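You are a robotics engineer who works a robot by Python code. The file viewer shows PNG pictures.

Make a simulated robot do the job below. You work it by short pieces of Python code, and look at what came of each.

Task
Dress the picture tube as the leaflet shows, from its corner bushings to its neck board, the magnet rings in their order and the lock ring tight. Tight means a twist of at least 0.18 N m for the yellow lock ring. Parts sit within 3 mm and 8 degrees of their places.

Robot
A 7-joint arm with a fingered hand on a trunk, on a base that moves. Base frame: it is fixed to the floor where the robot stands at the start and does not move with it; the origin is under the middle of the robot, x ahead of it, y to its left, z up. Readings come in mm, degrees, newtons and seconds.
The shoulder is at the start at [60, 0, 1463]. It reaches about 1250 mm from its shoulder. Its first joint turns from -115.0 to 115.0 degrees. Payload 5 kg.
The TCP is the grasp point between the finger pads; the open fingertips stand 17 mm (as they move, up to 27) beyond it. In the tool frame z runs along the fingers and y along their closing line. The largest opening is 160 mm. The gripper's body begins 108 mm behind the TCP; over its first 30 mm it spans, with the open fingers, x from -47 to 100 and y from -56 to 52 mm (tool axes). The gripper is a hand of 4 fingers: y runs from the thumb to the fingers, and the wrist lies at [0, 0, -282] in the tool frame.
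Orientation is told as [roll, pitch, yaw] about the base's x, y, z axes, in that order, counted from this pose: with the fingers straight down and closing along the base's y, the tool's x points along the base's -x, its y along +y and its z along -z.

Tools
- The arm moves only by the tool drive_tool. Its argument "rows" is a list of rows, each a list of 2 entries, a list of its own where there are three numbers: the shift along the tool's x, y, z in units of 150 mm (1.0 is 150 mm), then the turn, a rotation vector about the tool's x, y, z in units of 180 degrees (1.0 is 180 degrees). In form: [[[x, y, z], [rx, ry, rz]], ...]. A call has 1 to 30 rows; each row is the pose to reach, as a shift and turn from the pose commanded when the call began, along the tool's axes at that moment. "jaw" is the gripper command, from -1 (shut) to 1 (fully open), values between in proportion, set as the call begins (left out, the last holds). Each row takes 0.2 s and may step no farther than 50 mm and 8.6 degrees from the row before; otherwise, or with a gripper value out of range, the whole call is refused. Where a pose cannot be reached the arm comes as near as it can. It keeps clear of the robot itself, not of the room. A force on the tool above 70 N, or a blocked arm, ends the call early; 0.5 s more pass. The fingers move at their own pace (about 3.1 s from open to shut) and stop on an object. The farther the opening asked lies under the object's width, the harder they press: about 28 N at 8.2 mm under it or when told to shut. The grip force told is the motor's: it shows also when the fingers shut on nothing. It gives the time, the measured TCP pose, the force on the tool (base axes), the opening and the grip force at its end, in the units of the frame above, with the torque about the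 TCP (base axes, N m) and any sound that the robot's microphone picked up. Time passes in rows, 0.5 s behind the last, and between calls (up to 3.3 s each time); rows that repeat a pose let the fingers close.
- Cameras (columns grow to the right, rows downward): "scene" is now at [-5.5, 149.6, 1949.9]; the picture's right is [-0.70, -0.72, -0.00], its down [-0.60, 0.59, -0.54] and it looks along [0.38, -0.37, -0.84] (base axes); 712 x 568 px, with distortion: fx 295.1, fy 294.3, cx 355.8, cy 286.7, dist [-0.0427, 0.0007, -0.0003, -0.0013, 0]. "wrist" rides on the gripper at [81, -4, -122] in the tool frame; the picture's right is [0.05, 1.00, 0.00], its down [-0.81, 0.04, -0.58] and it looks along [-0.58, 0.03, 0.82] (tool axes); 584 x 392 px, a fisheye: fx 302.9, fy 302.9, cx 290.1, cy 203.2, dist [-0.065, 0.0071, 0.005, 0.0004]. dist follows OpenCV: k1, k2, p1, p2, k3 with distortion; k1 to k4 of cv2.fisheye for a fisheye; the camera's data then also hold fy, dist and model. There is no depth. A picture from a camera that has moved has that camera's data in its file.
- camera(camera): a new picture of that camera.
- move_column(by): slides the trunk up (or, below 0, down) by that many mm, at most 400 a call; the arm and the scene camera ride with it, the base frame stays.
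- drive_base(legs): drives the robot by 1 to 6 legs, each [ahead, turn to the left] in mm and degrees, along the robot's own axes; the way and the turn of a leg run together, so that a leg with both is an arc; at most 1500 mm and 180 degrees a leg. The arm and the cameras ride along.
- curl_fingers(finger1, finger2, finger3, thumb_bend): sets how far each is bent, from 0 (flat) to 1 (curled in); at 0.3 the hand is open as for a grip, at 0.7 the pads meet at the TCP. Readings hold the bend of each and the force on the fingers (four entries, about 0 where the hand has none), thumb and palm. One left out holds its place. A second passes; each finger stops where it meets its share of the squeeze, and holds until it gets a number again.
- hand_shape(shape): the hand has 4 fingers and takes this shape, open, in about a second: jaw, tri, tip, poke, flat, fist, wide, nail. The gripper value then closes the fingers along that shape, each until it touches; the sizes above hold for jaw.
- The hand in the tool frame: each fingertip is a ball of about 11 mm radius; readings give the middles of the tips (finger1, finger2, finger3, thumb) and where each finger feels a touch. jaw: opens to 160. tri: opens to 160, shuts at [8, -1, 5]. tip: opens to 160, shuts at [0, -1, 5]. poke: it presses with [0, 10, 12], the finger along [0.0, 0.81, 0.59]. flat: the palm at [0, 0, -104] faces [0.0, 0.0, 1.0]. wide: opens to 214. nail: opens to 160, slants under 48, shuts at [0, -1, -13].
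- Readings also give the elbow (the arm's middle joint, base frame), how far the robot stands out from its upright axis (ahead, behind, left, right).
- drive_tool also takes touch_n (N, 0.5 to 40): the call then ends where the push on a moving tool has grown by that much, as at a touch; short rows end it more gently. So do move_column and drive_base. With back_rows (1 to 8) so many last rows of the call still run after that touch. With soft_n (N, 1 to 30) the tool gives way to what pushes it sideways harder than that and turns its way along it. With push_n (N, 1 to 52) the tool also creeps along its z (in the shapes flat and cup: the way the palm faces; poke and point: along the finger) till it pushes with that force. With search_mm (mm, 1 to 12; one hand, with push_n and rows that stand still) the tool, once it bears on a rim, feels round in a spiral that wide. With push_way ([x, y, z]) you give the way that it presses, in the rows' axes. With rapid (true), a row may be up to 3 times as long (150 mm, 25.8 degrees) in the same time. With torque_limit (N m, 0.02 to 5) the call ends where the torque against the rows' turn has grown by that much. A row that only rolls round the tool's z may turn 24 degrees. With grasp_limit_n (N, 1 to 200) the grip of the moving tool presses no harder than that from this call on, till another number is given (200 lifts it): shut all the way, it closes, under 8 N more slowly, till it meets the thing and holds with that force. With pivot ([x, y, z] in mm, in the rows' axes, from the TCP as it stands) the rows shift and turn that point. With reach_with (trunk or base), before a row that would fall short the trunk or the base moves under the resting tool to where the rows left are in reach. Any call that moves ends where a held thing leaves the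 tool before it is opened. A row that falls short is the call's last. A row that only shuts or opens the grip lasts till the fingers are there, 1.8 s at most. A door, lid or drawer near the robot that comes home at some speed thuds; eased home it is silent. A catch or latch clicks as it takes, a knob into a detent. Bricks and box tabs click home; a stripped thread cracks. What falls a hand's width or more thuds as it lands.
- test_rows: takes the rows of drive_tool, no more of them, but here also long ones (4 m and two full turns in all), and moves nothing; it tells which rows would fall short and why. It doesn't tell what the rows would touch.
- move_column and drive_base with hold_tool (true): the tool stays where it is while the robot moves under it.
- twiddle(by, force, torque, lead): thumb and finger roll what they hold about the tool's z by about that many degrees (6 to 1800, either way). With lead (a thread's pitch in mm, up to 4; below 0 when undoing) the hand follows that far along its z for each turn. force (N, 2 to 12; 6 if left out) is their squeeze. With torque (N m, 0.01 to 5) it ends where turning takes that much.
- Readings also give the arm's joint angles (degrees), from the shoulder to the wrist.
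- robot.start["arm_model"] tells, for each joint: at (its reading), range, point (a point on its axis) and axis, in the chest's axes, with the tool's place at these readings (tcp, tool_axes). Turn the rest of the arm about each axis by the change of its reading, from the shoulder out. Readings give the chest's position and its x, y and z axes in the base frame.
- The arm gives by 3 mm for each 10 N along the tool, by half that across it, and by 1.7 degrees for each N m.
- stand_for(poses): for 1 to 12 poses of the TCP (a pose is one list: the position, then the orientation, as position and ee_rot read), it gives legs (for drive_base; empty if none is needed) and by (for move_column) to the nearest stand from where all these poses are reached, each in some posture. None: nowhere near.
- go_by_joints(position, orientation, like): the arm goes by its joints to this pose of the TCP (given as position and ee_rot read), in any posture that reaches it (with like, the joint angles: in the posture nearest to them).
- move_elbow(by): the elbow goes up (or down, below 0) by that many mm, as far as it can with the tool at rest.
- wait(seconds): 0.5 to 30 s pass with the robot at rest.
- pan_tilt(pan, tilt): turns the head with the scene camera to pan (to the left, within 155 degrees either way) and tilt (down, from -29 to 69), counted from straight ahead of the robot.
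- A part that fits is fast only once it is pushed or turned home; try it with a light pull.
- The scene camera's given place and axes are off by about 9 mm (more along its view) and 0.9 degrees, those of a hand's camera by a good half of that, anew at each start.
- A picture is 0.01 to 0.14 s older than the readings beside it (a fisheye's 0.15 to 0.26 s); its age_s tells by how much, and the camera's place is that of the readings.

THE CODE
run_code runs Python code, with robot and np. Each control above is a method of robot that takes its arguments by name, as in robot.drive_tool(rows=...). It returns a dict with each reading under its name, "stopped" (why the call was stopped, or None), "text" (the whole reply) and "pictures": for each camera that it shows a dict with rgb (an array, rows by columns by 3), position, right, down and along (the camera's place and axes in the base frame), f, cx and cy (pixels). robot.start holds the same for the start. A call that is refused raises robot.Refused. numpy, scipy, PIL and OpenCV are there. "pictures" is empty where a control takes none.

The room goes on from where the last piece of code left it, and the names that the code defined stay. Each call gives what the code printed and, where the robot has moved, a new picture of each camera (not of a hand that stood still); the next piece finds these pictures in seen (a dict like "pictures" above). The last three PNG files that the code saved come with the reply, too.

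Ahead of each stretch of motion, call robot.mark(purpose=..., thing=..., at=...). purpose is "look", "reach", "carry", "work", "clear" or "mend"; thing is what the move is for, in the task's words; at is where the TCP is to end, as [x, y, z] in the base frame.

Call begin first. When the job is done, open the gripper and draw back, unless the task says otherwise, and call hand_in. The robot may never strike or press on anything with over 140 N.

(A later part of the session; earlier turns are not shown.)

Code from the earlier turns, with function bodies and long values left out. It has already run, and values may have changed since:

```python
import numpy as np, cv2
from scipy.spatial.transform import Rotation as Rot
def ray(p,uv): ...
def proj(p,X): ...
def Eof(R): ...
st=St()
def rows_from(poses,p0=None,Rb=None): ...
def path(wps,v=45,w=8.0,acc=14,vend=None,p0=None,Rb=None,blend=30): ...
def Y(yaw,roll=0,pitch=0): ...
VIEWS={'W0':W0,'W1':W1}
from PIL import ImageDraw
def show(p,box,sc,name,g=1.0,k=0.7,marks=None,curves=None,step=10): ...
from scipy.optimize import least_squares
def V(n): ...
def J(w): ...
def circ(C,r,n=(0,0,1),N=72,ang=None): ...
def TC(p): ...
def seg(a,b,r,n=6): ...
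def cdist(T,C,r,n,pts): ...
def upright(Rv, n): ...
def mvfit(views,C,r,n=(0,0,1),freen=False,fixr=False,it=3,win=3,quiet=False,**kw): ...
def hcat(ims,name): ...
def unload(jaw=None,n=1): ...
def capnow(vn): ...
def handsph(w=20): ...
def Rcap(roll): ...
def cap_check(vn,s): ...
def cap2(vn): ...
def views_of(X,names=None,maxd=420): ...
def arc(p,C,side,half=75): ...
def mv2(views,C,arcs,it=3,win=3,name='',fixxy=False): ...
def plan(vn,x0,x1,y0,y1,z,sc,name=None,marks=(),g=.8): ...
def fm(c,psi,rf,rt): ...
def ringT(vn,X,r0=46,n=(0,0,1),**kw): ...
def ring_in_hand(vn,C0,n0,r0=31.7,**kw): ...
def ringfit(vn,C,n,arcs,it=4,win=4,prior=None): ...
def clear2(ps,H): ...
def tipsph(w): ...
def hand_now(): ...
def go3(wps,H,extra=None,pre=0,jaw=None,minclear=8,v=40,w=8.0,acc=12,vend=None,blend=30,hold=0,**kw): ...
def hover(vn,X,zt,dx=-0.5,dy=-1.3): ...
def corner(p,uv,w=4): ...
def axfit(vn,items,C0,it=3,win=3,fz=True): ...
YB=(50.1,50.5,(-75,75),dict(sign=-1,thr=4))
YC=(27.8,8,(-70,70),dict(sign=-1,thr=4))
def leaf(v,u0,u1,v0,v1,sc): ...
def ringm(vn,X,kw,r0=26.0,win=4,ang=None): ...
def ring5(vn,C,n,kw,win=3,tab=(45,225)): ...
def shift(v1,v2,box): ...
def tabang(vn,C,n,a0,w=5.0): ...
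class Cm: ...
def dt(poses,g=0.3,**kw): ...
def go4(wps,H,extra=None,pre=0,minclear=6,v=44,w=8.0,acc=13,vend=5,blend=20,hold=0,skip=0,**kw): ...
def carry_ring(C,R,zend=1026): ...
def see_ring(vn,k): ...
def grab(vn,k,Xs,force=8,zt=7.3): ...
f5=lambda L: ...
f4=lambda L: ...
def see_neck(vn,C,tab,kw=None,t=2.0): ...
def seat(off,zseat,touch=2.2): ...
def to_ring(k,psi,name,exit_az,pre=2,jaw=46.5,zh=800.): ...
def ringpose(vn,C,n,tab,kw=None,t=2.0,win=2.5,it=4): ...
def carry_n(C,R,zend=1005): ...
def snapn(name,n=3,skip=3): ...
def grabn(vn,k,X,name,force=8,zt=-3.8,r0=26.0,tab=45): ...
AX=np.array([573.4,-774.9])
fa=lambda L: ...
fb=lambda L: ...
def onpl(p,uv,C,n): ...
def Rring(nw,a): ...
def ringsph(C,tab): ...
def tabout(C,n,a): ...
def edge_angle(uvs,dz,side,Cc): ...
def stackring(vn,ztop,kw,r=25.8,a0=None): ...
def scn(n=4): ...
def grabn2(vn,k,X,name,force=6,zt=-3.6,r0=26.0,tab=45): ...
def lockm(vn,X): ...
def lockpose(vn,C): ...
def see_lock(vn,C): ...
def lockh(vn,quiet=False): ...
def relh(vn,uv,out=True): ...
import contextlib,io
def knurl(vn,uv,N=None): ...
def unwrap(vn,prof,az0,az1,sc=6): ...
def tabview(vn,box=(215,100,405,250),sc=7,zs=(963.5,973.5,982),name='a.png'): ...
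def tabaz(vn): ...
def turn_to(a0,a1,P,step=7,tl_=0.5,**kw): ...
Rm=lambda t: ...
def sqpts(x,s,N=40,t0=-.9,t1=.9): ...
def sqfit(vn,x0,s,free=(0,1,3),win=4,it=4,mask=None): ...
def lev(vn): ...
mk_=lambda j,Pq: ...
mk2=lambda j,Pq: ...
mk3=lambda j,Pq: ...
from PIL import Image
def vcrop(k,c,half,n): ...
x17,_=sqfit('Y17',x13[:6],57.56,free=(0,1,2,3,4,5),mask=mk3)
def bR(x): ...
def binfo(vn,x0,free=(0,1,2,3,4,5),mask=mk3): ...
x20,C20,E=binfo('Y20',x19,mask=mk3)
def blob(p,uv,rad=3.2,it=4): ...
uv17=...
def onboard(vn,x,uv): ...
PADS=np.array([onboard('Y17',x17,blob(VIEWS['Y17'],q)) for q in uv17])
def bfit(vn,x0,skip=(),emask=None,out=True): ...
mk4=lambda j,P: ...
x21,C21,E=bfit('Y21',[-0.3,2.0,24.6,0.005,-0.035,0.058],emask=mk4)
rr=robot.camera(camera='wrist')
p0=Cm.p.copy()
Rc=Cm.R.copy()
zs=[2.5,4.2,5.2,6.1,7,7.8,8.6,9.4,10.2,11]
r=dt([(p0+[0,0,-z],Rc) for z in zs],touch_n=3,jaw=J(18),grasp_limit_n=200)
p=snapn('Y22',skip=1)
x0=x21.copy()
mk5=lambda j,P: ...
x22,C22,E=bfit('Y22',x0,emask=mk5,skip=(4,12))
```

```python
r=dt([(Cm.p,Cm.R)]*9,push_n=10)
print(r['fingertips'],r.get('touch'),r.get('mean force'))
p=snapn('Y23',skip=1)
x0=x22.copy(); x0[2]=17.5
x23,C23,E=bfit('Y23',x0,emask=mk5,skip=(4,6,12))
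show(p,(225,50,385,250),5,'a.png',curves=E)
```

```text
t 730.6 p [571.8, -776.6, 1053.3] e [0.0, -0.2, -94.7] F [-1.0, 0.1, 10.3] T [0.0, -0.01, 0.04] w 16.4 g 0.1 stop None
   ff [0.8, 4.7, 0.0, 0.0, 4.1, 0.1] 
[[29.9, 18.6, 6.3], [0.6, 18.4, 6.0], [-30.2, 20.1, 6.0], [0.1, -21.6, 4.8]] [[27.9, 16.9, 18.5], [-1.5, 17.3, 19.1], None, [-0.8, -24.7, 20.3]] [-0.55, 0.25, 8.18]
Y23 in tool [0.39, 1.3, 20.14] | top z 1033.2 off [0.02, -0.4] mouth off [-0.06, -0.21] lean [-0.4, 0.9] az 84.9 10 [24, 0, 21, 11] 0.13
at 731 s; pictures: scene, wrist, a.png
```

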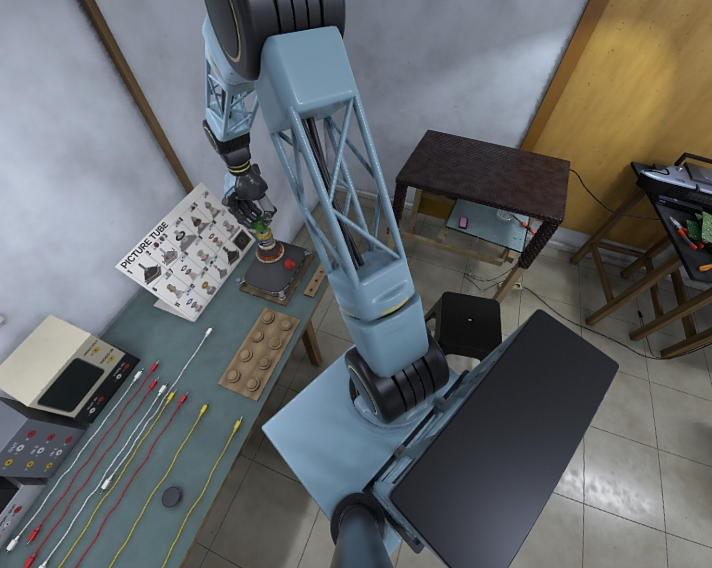

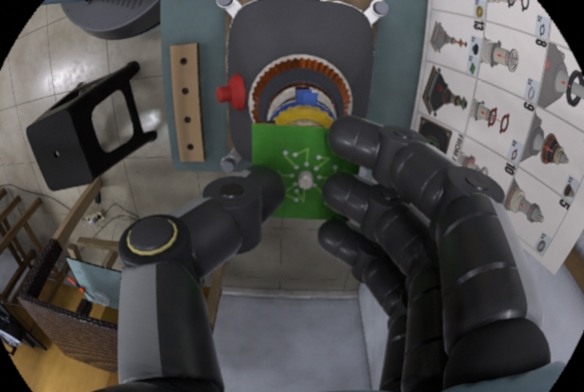

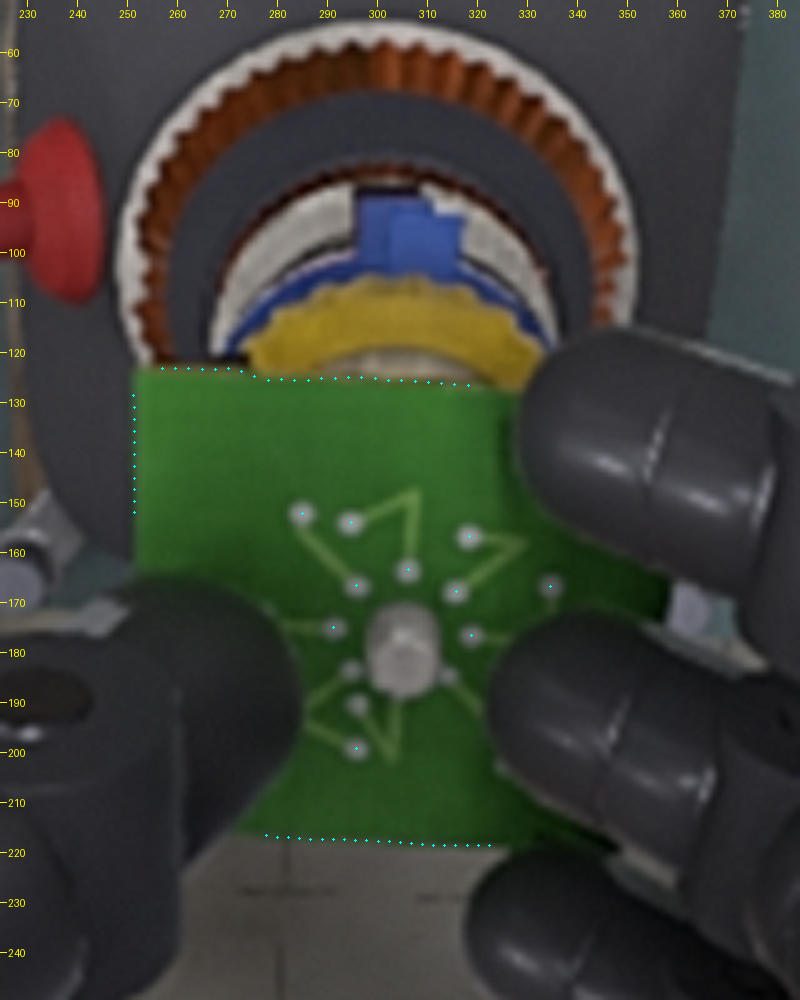

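```python
r=dt([(Cm.p,Cm.R)]*8,push_n=16)
print(r['fingertips'],r.get('touch'),r.get('mean force'))
p=snapn('Y24',skip=1)
x24,C24,E=bfit('Y24',x23,emask=mk5,skip=(4,6,12))
show(p,(225,50,385,250),5,'a.png',curves=E)
```

```text
t 732.4 p [571.3, -775.1, 1048.2] e [0.0, -0.2, -94.7] F [0.9, 1.1, 17.4] T [0.22, 0.01, -0.06] w 18.7 g 0.1 stop None
   ff [6.2, 2.9, 0.1, 0.0, 7.9, 0.0] 
[[30.0, 19.6, 6.1], [0.6, 18.4, 6.0], [-30.4, 18.8, 6.0], [-0.3, -22.1, 4.6]] [[27.1, 18.0, 17.9], [0.9, 16.8, 17.9], None, [1.6, -23.9, 18.1]] [-0.92, 0.41, 12.36]
Y24 in tool [0.44, 1.23, 19.95] | top z 1028.3 off [-0.26, -0.01] mouth off [-0.22, -0.02] lean [0.2, -0.0] az 84.5 10 [24, 0, 20, 12] 0.13
at 732 s; pictures: scene, wrist, a.png
```

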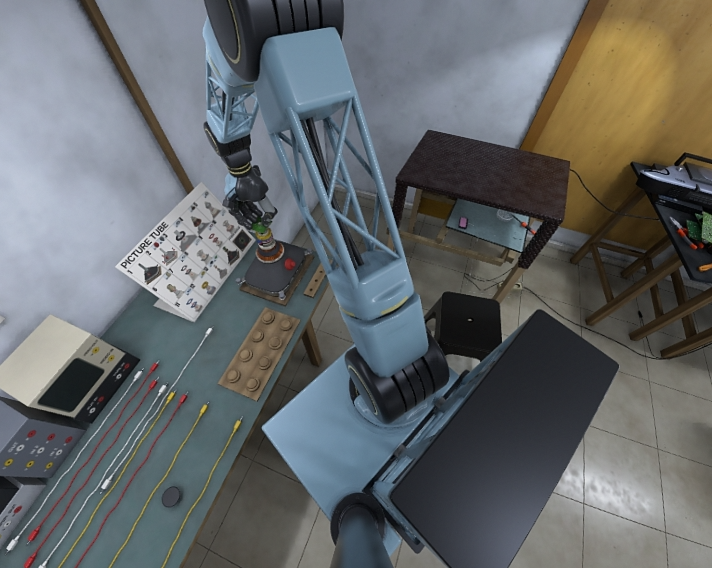

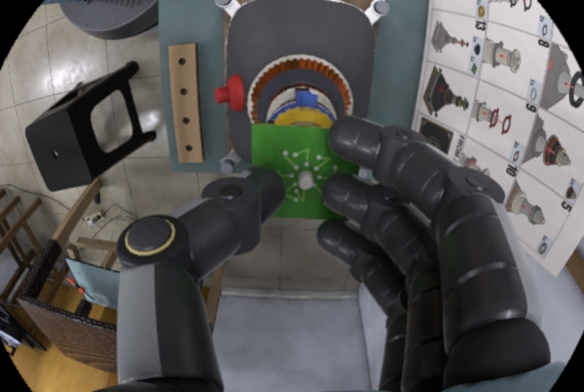

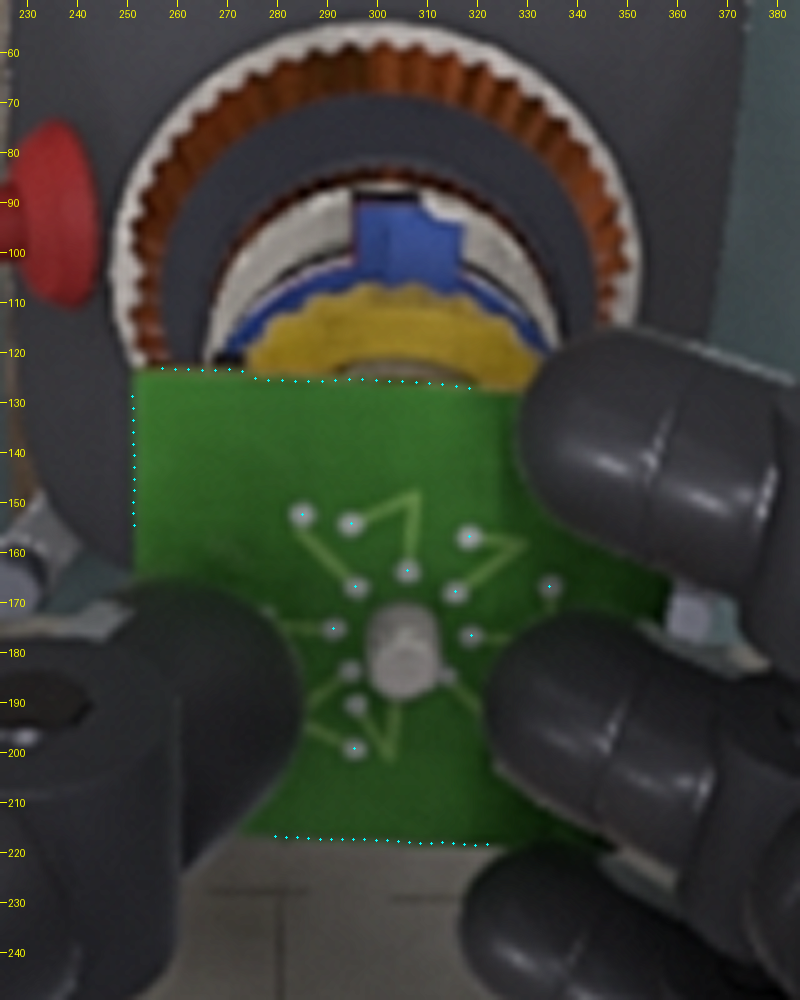

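```python
Rn=Cm.R@Rot.from_rotvec([0,np.radians(0.4),0]).as_matrix()
r=dt([(Cm.p,Rn)]*8,push_n=23)
print(r['fingertips'],r.get('touch'),r.get('mean force'))
p=snapn('Y25',skip=1)
x25,C25,E=bfit('Y25',x24,emask=mk5,skip=(4,6,12))
show(p,(225,50,385,250),5,'a.png',curves=E)
```

```text
t 734.2 p [571.4, -775.3, 1048.4] e [-0.1, 0.2, -94.8] F [-1.5, 1.4, 23.9] T [-0.02, 0.16, 0.02] w 17.5 g 0.0 stop None
   ff [3.0, 4.3, 4.1, 0.0, 13.1, 0.0] 
[[30.4, 18.6, 6.3], [0.6, 18.4, 6.0], [-30.4, 18.8, 6.0], [-0.3, -22.1, 4.6]] [[26.8, 18.3, 19.0], [-0.9, 17.0, 18.6], [-25.8, 16.3, 19.2], [-1.6, -24.0, 19.4]] [-0.68, 0.33, 23.17]
Y25 in tool [0.61, 1.54, 19.6] | top z 1028.8 off [0.17, -0.03] mouth off [0.21, -0.06] lean [0.2, -0.1] az 84.3 10 [23, 0, 21, 12] 0.12
at 734 s; pictures: scene, wrist, a.png
```

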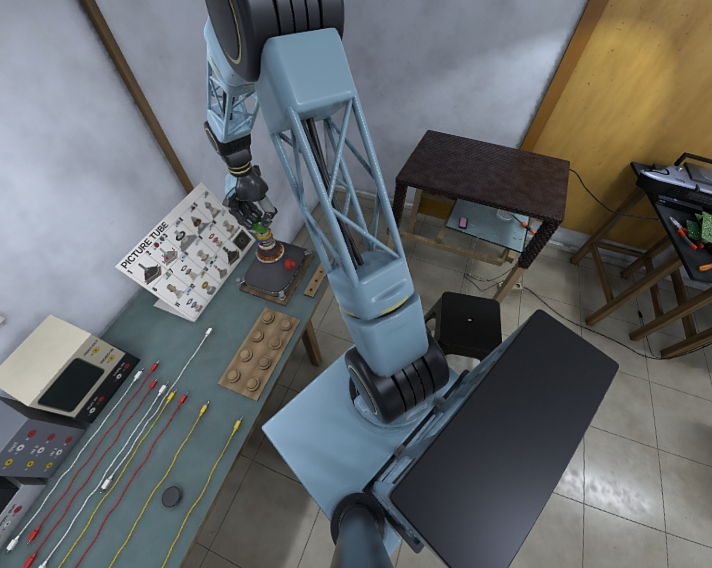

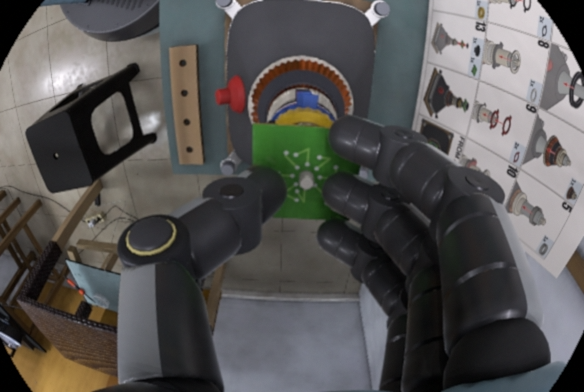

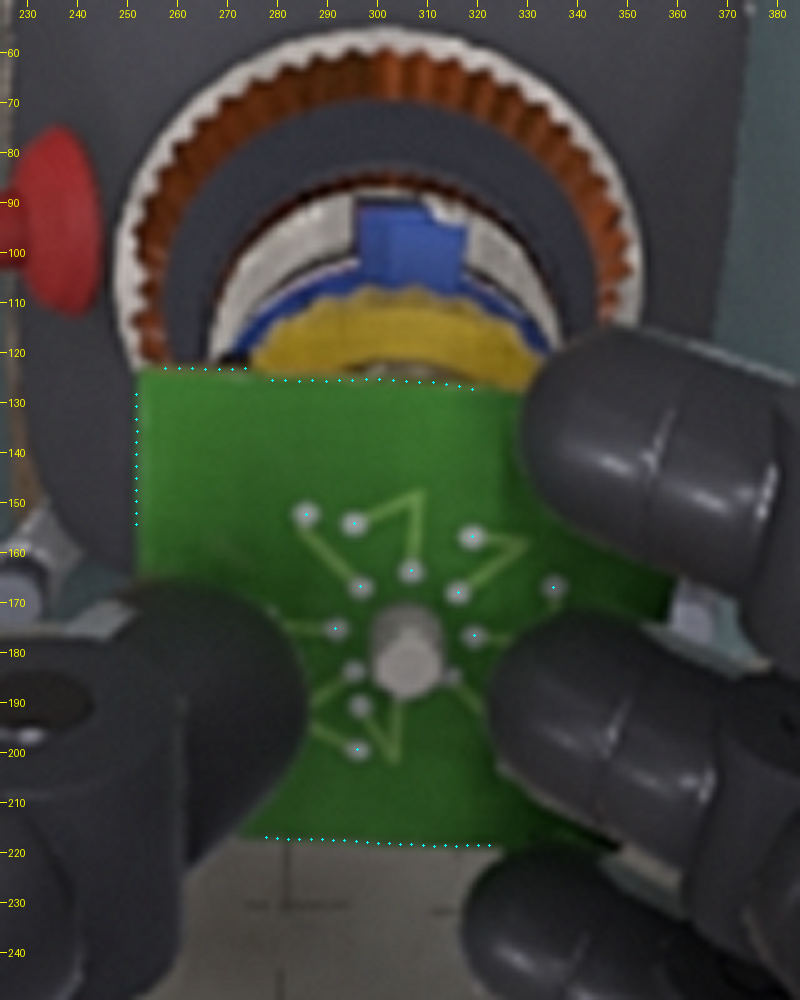

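```python
cen=np.array([540,-13,770.]); res=[]
for k in VIEWS:
    v=V(k)
    q=np.array(proj(v,cen[None])).reshape(-1)
    d=cen-np.array(v['position'])
    if 5<q[0]<580 and 5<q[1]<388 and d@np.array(v['along'])>0: res.append((round(np.linalg.norm(d)),k,q.round().tolist(),round(np.degrees(np.arctan2(-d[1],-d[0]))),round(np.degrees(np.arcsin(-d[2]/np.linalg.norm(d))))))
res=sorted(res)
for x_ in res[:30]: print(x_)
W=Image.new('RGB',(1600,1200))
for i,x_ in enumerate(res[:12]):
    im=vcrop(x_[1],cen,55,400); ImageDraw.Draw(im).text((5,5),x_[1],fill='yellow'); W.paste(im,((i%4)*400,(i//4)*400))
W.save('a.png')
```

```text
(259, 'X2', [64.0, 257.0], 113, 28)
(259, 'X3', [63.0, 259.0], 114, 28)
(265, 'X4', [70.0, 248.0], 114, 30)
(267, 'X1', [72.0, 247.0], 114, 30)
(290, 'X0', [104.0, 227.0], 114, 38)
(556, 'H3', [69.0, 351.0], -72, 14)
(557, 'H2', [69.0, 352.0], -72, 14)
(558, 'H4', [70.0, 348.0], -72, 14)
(574, 'H1', [78.0, 326.0], -72, 19)
(578, 'N1', [462.0, 378.0], -105, 14)
(587, 'N0', [458.0, 365.0], -104, 16)
(645, 'H0', [25.0, 253.0], -86, 25)
(700, 'B9', [18.0, 310.0], -88, 14)
(701, 'B6', [19.0, 310.0], -88, 14)
(701, 'B7', [20.0, 307.0], -88, 14)
(701, 'B8', [18.0, 310.0], -88, 14)
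(708, 'B10', [24.0, 299.0], -88, 17)
(708, 'B5', [22.0, 301.0], -88, 16)
(720, 'F0', [59.0, 349.0], -94, 13)
(754, 'N3', [473.0, 305.0], -98, 26)
(755, 'N2', [473.0, 304.0], -98, 26)
(795, 'B2', [78.0, 384.0], -95, 9)
(796, 'B3', [78.0, 383.0], -95, 9)
(800, 'B1', [80.0, 374.0], -96, 11)
(803, 'B4', [84.0, 367.0], -95, 12)
(820, 'B0', [88.0, 350.0], -96, 16)
(842, 'C2', [89.0, 384.0], -95, 10)
(842, 'C4', [87.0, 387.0], -96, 9)
(843, 'C3', [87.0, 387.0], -96, 9)
(843, 'C6', [88.0, 385.0], -96, 10)
at 734 s; pictures: a.png
```

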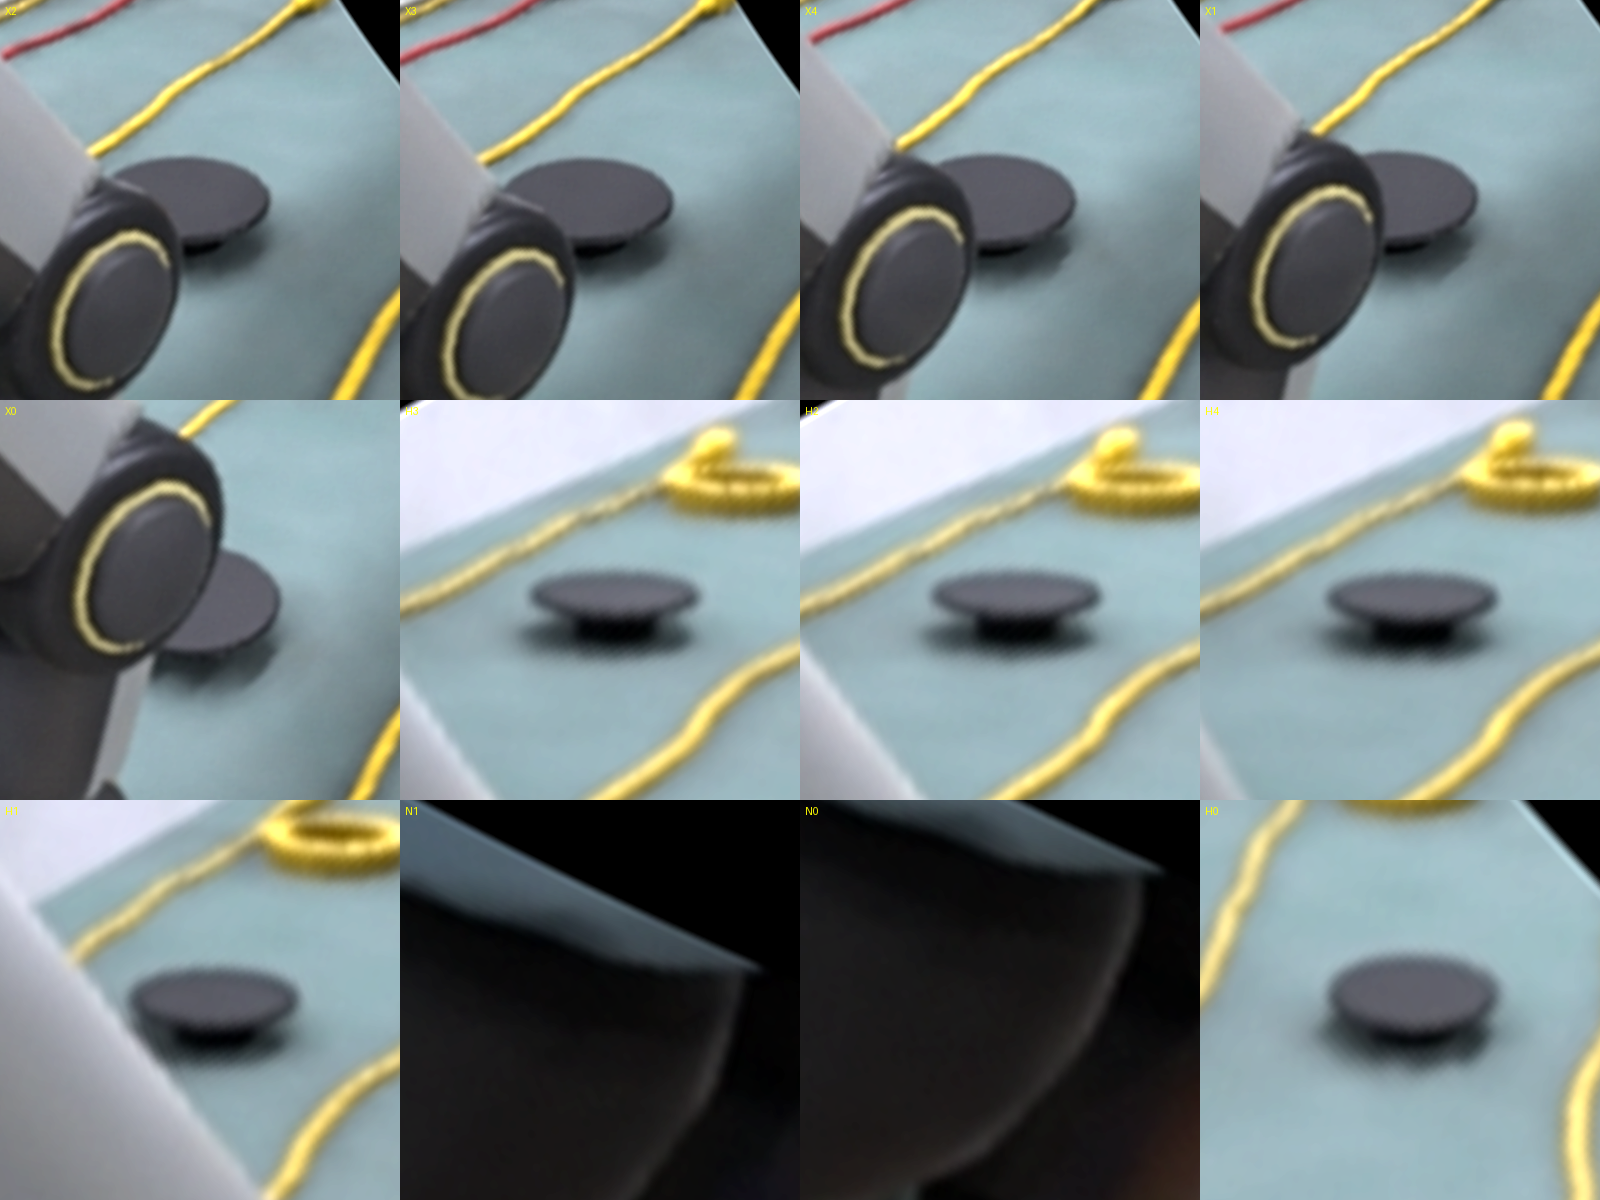

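```python
W=Image.new('RGB',(1800,1200))
for i,k in enumerate(['Y2','Y3','Y4','Y6','Y7','Y8','N7','N8','X3','T1','U1','Y13']):
    im=Image.fromarray(VIEWS[k]['rgb']).crop((190,110,415,280)).resize((450,340),Image.BICUBIC).point(lambda v:int(255*(v/255)**.65)); ImageDraw.Draw(im).text((5,5),k+' z%.1f'%VIEWS[k]['tp'][2],fill='yellow'); W.paste(im,((i%4)*450,(i//4)*340))
W.crop((0,0,1800,1020)).save('a.png')
print(VIEWS['Y3'].keys())
```

```text
dict_keys(['position', 'right', 'down', 'along', 'f', 'cx', 'cy', 'fy', 'dist', 'model', 'age_s', 'rgb', 'tp', 'tR', 'tips', 'w', 'early'])
at 734 s; pictures: a.png
```

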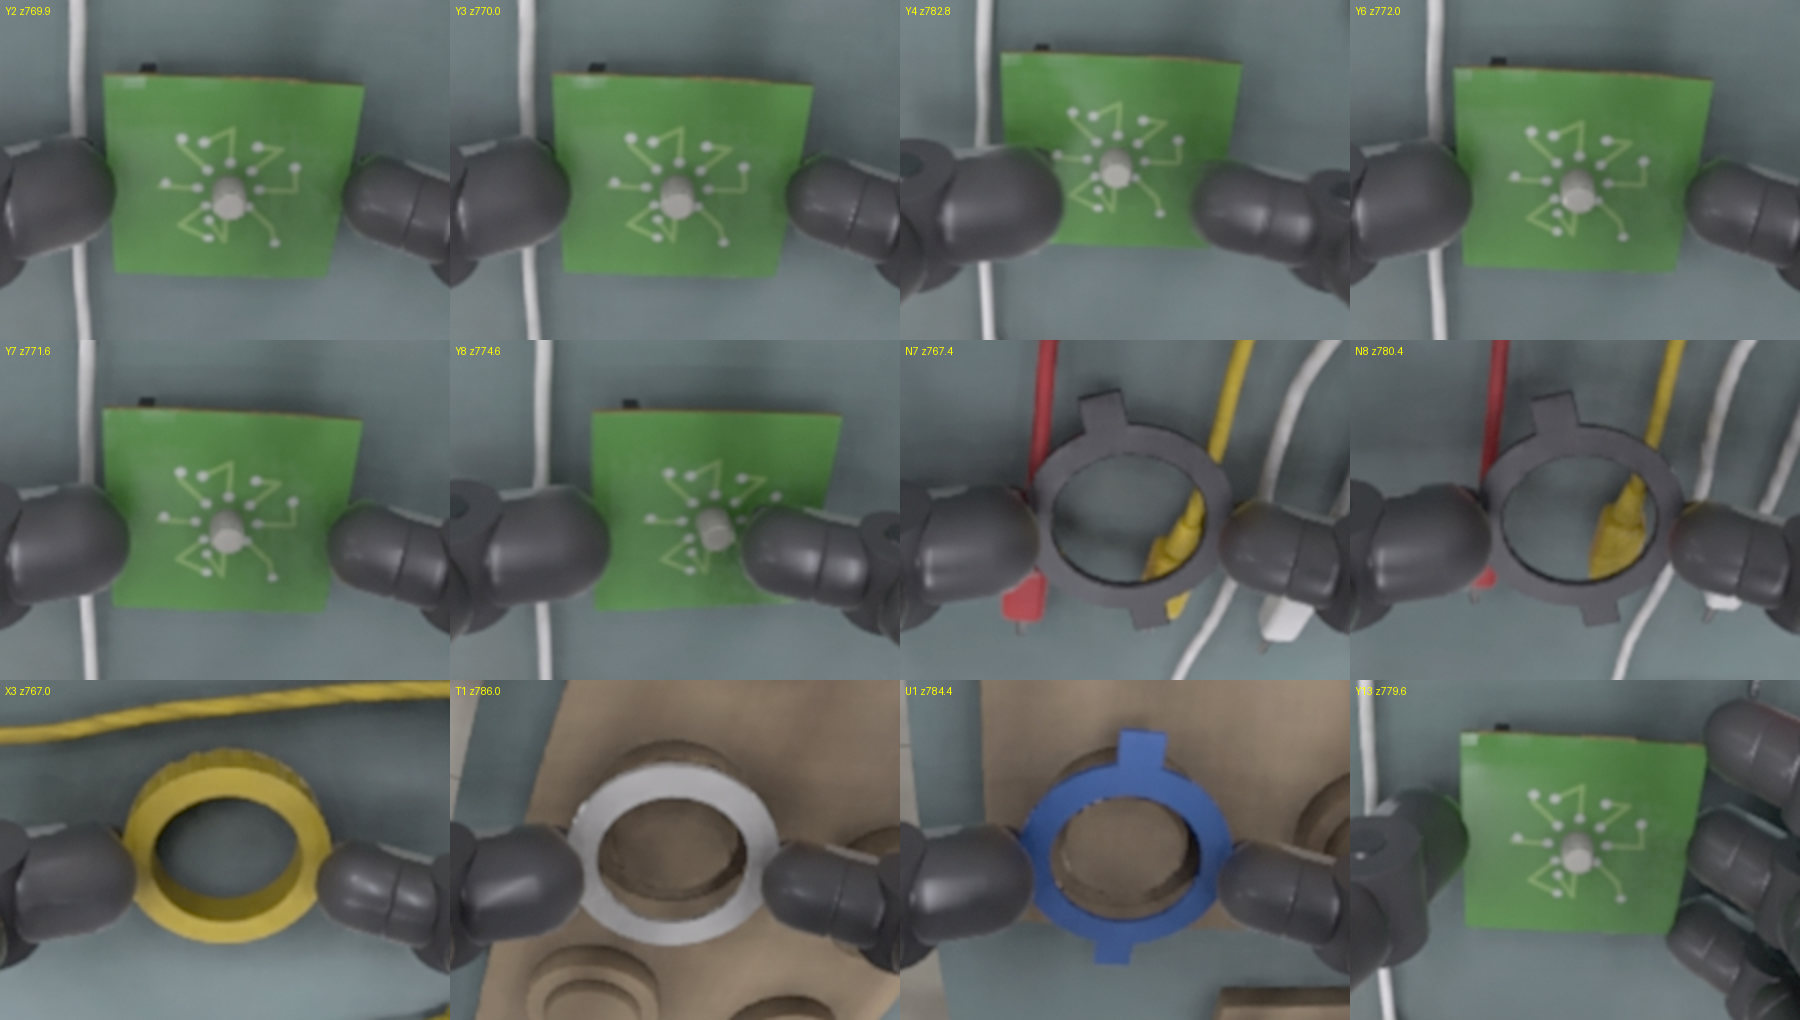

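```python
import types
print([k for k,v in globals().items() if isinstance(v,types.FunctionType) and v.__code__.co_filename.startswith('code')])
for k in ['M1','M2','M3','M5','N1','N2','N6','N7','N8','N9','O1a','O1','O2','O3','P1a','P1b','P1','P2','Q1a','Q1b','Q1','Q3','Q4','Q5','R0','R4','R5','R6','T1a','T1b','T1','T2','U1a','U1b','U1','U2','W1a','W1b','W1','W2','X2','X3','X4','X5','Y1','Y2','Y3','Y4','Y6','Y7','Y8','Y12','Y13','K1','K2']:
    v=VIEWS[k]
    if 'tips' in v: print(k,v['tp'][2],'w',v['w'],v['tips'][1].tolist(),v['tips'][3].tolist())
```

```text
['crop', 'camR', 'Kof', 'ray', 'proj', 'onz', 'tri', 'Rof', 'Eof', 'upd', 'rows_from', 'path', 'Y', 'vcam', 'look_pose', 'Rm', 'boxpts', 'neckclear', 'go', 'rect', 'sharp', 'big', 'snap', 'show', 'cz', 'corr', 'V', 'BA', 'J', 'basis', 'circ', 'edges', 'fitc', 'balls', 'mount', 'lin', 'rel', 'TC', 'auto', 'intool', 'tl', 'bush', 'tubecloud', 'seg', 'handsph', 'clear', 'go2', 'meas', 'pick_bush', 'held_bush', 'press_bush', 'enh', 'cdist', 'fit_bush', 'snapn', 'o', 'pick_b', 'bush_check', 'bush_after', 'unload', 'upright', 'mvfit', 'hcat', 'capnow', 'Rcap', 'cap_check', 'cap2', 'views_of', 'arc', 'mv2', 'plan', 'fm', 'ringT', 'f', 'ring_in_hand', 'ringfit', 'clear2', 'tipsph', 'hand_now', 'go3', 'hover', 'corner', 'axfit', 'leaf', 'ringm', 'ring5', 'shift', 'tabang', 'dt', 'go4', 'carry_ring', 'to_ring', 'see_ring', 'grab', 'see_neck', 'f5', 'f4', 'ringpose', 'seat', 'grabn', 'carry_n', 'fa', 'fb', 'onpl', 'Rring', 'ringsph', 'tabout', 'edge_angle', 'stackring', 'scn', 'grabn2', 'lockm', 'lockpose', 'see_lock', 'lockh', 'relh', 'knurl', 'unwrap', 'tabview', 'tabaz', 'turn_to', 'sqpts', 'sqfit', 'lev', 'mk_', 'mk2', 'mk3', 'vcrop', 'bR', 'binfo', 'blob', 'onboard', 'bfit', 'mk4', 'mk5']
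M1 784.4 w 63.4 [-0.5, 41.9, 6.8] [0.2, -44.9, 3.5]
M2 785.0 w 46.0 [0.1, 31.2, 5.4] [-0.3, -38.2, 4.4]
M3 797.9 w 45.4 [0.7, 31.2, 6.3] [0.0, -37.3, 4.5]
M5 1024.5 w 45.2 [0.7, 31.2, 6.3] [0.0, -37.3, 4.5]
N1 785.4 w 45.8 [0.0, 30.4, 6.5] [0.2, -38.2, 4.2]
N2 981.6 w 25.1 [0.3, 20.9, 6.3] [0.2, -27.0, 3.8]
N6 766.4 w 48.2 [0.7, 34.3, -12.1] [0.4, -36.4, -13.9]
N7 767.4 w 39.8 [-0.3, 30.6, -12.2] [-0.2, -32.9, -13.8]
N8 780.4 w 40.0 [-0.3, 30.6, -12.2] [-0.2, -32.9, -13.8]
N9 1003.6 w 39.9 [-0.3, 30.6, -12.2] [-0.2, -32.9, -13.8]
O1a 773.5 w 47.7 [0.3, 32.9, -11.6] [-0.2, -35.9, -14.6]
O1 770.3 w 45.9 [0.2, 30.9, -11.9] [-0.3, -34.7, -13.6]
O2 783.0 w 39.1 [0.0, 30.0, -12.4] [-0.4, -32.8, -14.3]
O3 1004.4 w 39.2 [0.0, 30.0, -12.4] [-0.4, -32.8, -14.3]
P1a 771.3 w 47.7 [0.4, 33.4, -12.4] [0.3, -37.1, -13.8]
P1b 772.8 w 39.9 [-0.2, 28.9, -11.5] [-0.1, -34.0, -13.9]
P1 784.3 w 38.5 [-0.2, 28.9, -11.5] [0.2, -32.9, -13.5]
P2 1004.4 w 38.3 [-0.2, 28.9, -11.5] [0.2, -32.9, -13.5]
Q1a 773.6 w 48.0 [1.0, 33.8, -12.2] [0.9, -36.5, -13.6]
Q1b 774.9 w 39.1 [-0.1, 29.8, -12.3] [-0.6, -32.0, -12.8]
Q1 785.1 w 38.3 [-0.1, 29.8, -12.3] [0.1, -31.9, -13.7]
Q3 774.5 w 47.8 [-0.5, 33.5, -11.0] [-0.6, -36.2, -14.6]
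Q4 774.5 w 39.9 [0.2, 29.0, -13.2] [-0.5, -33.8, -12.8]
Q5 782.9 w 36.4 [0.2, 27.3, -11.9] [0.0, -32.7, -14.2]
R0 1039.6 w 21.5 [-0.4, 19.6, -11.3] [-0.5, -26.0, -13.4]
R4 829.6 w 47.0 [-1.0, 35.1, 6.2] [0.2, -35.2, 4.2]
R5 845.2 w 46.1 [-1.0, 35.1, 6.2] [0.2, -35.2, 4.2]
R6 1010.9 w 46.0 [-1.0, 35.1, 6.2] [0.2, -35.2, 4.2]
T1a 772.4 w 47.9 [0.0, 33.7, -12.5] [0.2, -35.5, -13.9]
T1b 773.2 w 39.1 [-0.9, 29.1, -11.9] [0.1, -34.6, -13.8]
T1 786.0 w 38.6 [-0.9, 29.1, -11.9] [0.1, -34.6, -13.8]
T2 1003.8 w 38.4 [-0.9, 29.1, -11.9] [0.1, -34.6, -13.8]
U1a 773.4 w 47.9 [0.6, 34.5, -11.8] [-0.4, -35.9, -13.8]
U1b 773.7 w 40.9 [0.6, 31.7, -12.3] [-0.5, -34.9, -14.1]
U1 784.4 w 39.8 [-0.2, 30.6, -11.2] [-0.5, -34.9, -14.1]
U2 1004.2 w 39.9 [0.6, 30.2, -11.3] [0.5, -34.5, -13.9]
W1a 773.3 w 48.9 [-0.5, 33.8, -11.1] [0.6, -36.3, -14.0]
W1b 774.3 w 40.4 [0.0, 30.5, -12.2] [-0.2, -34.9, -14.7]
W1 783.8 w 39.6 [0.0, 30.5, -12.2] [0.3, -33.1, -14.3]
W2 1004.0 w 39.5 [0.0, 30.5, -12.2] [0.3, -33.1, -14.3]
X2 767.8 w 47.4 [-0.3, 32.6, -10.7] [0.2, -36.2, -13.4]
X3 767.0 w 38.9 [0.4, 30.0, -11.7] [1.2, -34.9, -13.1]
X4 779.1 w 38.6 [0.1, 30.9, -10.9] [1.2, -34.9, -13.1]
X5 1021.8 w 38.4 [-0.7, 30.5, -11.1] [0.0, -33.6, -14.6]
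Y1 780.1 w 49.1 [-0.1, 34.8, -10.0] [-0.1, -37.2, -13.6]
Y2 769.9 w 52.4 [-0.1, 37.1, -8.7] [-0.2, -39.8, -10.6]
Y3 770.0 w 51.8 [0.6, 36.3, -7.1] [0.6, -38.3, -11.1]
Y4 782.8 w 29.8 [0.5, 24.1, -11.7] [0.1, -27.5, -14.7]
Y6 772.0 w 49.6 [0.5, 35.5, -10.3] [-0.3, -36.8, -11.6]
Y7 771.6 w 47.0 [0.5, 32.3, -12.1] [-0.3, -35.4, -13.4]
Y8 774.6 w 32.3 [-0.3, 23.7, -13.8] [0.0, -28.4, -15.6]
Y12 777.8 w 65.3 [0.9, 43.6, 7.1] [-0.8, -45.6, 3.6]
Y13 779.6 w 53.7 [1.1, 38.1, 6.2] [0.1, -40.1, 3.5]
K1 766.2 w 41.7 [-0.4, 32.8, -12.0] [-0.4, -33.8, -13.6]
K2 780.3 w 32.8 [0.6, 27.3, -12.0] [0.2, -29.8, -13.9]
at 734 s; pictures: none, as the robot has not moved
```

```python
robot.mark(purpose='clear',thing='neck board',at=[571.4,-775.3,1070])
r=dt([(np.r_[Cm.p[:2],z],Cm.R) for z in (1050,1060,1070)])
p=snapn('Y26',skip=1); x0=x25.copy(); x0[2]=st.p[2]-1028.5
x26,C26,E=bfit('Y26',x0,emask=lambda j,P:(j==0 and P[1]>12) or j==1 or (j==2 and (P[1]>10 or P[1]<-8)) or (j==3 and P[0]<0),skip=(4,5,12))
show(p,(225,50,385,250),5,'a.png',curves=E)
HJ=np.vstack([handsph(62)[:14],*[seg([x_,42,6],[x_,60,-30],12) for x_ in(-30,0,30)],*[seg([x_,60,-30],[x_,45,-110],13) for x_ in(-30,0,30)],seg([0,-44,4],[0,-62,-30],13),seg([0,-62,-30],[0,-45,-115],16),seg([60,-4,-130],[85,-4,-128],22,3),seg([0,0,-150],[0,0,-280],55,4)])
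Rc=Y(352)
wps=[([571,-765,1090],Y(267)),([565,-620,1070],Y(285)),([546,-70,880],Y(348)),([544,-13,840],Rc),([544,-13,812],Rc)]
ps=path(wps,v=46,acc=13,vend=5,blend=30,p0=Cm.p,Rb=Cm.R); print(len(ps),clear2(ps,HJ))
print(robot.test_rows(rows=rows_from(ps,Cm.p,Cm.R))['text'])
```

```text
t 735.2 p [572.4, -774.7, 1068.6] e [-0.1, 0.4, -94.9] F [-0.4, -0.1, 0.3] T [0.06, 0.01, 0.0] w 19.1 g 0.0 stop None
   ff [0.1, 0.0, 0.0, 0.1, 0.1, 0.1] 
Y26 in tool [-0.73, 1.87, 36.93] | top z 1031.7 off [0.36, -0.46] mouth off [0.79, 0.14] lean [1.9, 2.6] az 84.0 10 [26, 0, 7, 20] 0.15
22 (np.float64(49.9), 0, [0.0, 42.0, 6.0, 12.0])
every row is in reach
fingertips at the last pose, as now bent (base frame): [[516.0, 11.0, 805.0], [546.0, 6.0, 805.0], [575.0, 2.0, 805.0], [540.0, -34.0, 807.0]]
at 735 s; pictures: scene, wrist, a.png
```

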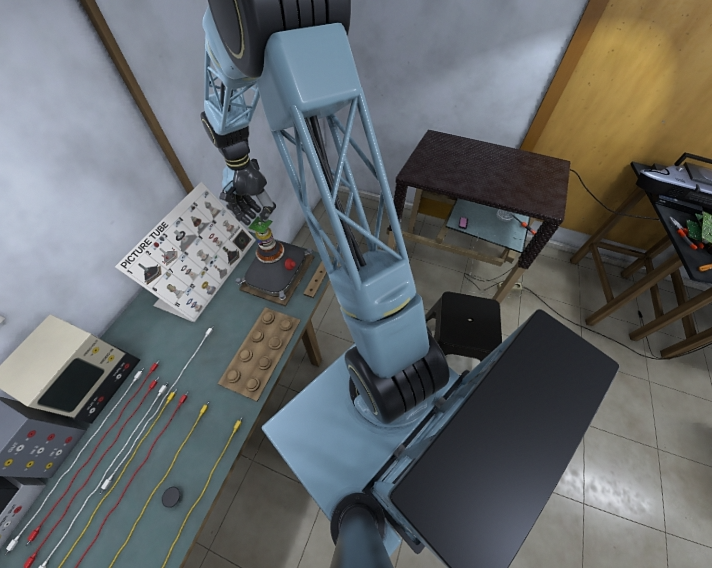

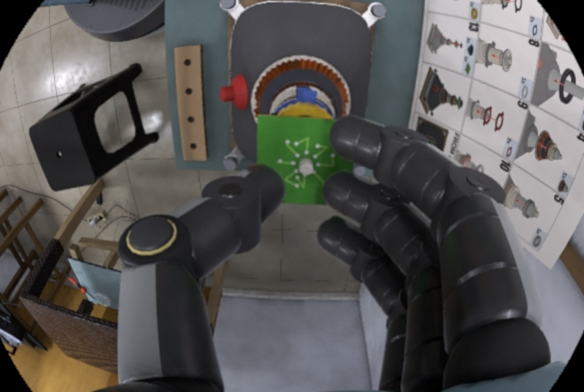

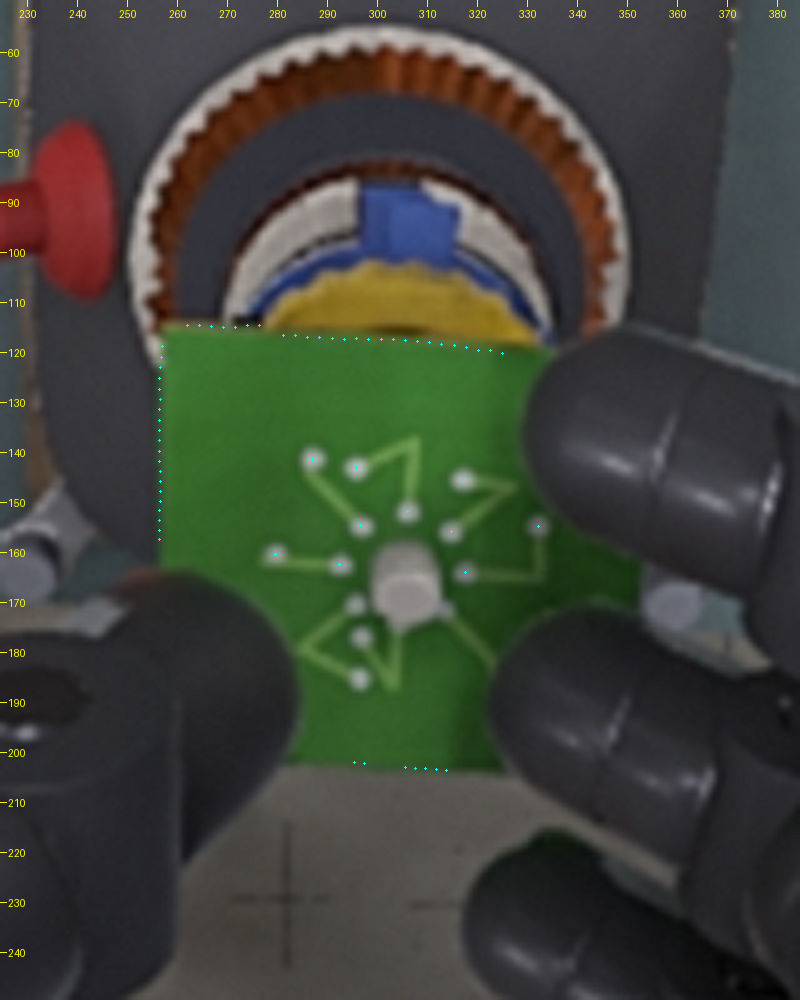

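```python
m6=lambda j,P:(j==0 and P[1]>12) or j==1 or (j==2 and (P[1]>10 or P[1]<-9)) or (j==3 and P[0]<0)
for z0 in (37,38.5,40):
    x0=x25.copy(); x0[:3]=[-1,1.9,z0]; x0[4:6]=0
    x26,C26,E=bfit('Y26',x0,emask=m6,skip=(4,12))
T=TC(VIEWS['Y26'])
xx=x26.copy()
show(VIEWS['Y26'],(245,105,365,215),9,'a.png',curves=E+[proj(T,P) for P,_,_ in sqpts(np.r_[xx],57.56,t0=-1,t1=1)])
print(C26,C25,st.R.T@[0,0,-1.])
```

```text
Y26 in tool [-0.91, 1.96, 37.45] | top z 1031.2 off [0.19, -0.37] mouth off [0.21, -0.23] lean [0.1, 0.6] az 84.3 11 [26, 0, 14, 20] 0.17
Y26 in tool [-0.91, 1.96, 37.45] | top z 1031.2 off [0.19, -0.37] mouth off [0.21, -0.23] lean [0.1, 0.6] az 84.3 11 [26, 0, 14, 20] 0.17
Y26 in tool [-0.91, 1.96, 37.45] | top z 1031.2 off [0.19, -0.37] mouth off [0.21, -0.23] lean [0.1, 0.6] az 84.3 11 [26, 0, 14, 20] 0.17
[ -1.7   2.5 126.3] [  0.1   1.7 106.1] [-0.  0.  1.]
at 735 s; pictures: a.png
```

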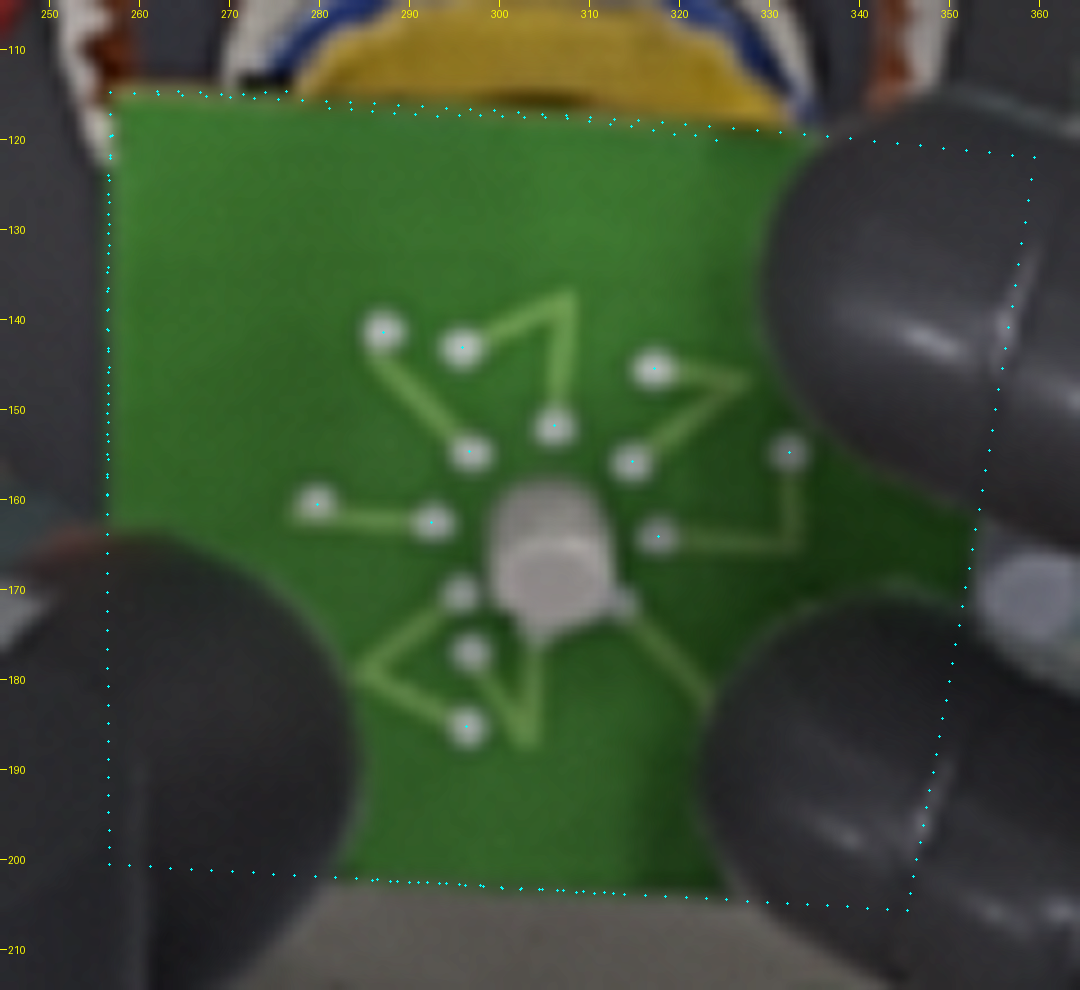

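```python
for vn,xx in(('Y20',x20),('Y21',x21),('Y22',x22),('Y23',x23),('Y24',x24),('Y25',x25),('Y26',x26)):
    p=VIEWS[vn]; T=TC(p); tp,tR=p['tp'],p['tR']; nt=tR.T@[0,0,-1.]
    C0=[*(tR.T@np.r_[AX-tp[:2],942-tp[2]])[:2],tp[2]-942.3]
    with contextlib.redirect_stdout(io.StringIO()): Ca,Es=axfit(vn,[YB,YC],C0,fz=True)
    m=xx[:3]+12*bR(xx)[:,2]
    f=lambda z:np.concatenate([cdist(T,m+np.array([0,z[1],0])+(z[0]+dz)*nt,r_,nt,E) for (r_,dz,_,_),E in zip([YB,YC],Es)])
    so=least_squares(f,[75,0],loss='cauchy',f_scale=.5)
    print(vn,'TCP',tp[2],'by picture',(942.3+Ca[2]).round(1),'board in tool',xx[2].round(2),'top by size',(942.3+Ca[2]-xx[2]).round(1),'top by parallax',(942.3+so.x[0]+12).round(1),'by reading',(tp[2]-xx[2]).round(1))
```

```text
Y20 TCP 1039.4 by picture 1039.3 board in tool 2.32 top by size 1037.0 top by parallax 1035.9 by reading 1037.1
Y21 TCP 1061.9 by picture 1061.5 board in tool 24.24 top by size 1037.2 top by parallax 1036.2 by reading 1037.7
Y22 TCP 1056.3 by picture 1056.5 board in tool 19.82 top by size 1036.7 top by parallax 1035.3 by reading 1036.5
Y23 TCP 1053.3 by picture 1053.7 board in tool 20.14 top by size 1033.6 top by parallax 1033.6 by reading 1033.2
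Y24 TCP 1048.2 by picture 1049.0 board in tool 19.95 top by size 1029.1 top by parallax 1029.7 by reading 1028.3
Y25 TCP 1048.4 by picture 1049.2 board in tool 19.6 top by size 1029.6 top by parallax 1028.0 by reading 1028.8
Y26 TCP 1068.6 by picture 1066.2 board in tool 37.45 top by size 1028.8 top by parallax 1029.4 by reading 1031.2
at 735 s; pictures: none, as the robot has not moved
```

```python
robot.mark(purpose='reach',thing='black cap',at=[544,-13,779])
r=go4(wps,HJ,v=46,acc=13,vend=5,blend=30,jaw=J(62))
print(r['fingertips'],r['joint angles'])
p=snapn('Z0',skip=1); T=TC(p); nt=st.R.T@[0,0,-1.]
C0=st.R.T@(np.array([544,-13,771.])-st.p); print(C0)
show(p,(215,80,395,260),5,'a.png',curves=[proj(T,circ(C0,23.3,nt))])
```

```text
rows 22 clear (np.float64(45.4), 0, [0.0, 42.0, 6.0, 12.0]) None
t 740.0 p [543.9, -13.1, 810.7] e [0.1, -0.1, -7.9] F [-0.4, 0.4, -0.3] T [-0.01, -0.01, -0.03] w 61.7 g 0.0 stop None
   ff [0.0, 0.0, 0.0, 0.0, 0.0, 0.1] 
[[30.1, 41.3, 5.6], [-0.9, 41.0, 5.6], [-30.4, 41.3, 5.6], [0.2, -43.7, 3.2]] [-54.3, 49.8, 15.7, 112.1, -32.8, 22.3, -16.6]
[-0.   0.  39.7]
at 740 s; pictures: scene, wrist, a.png
```

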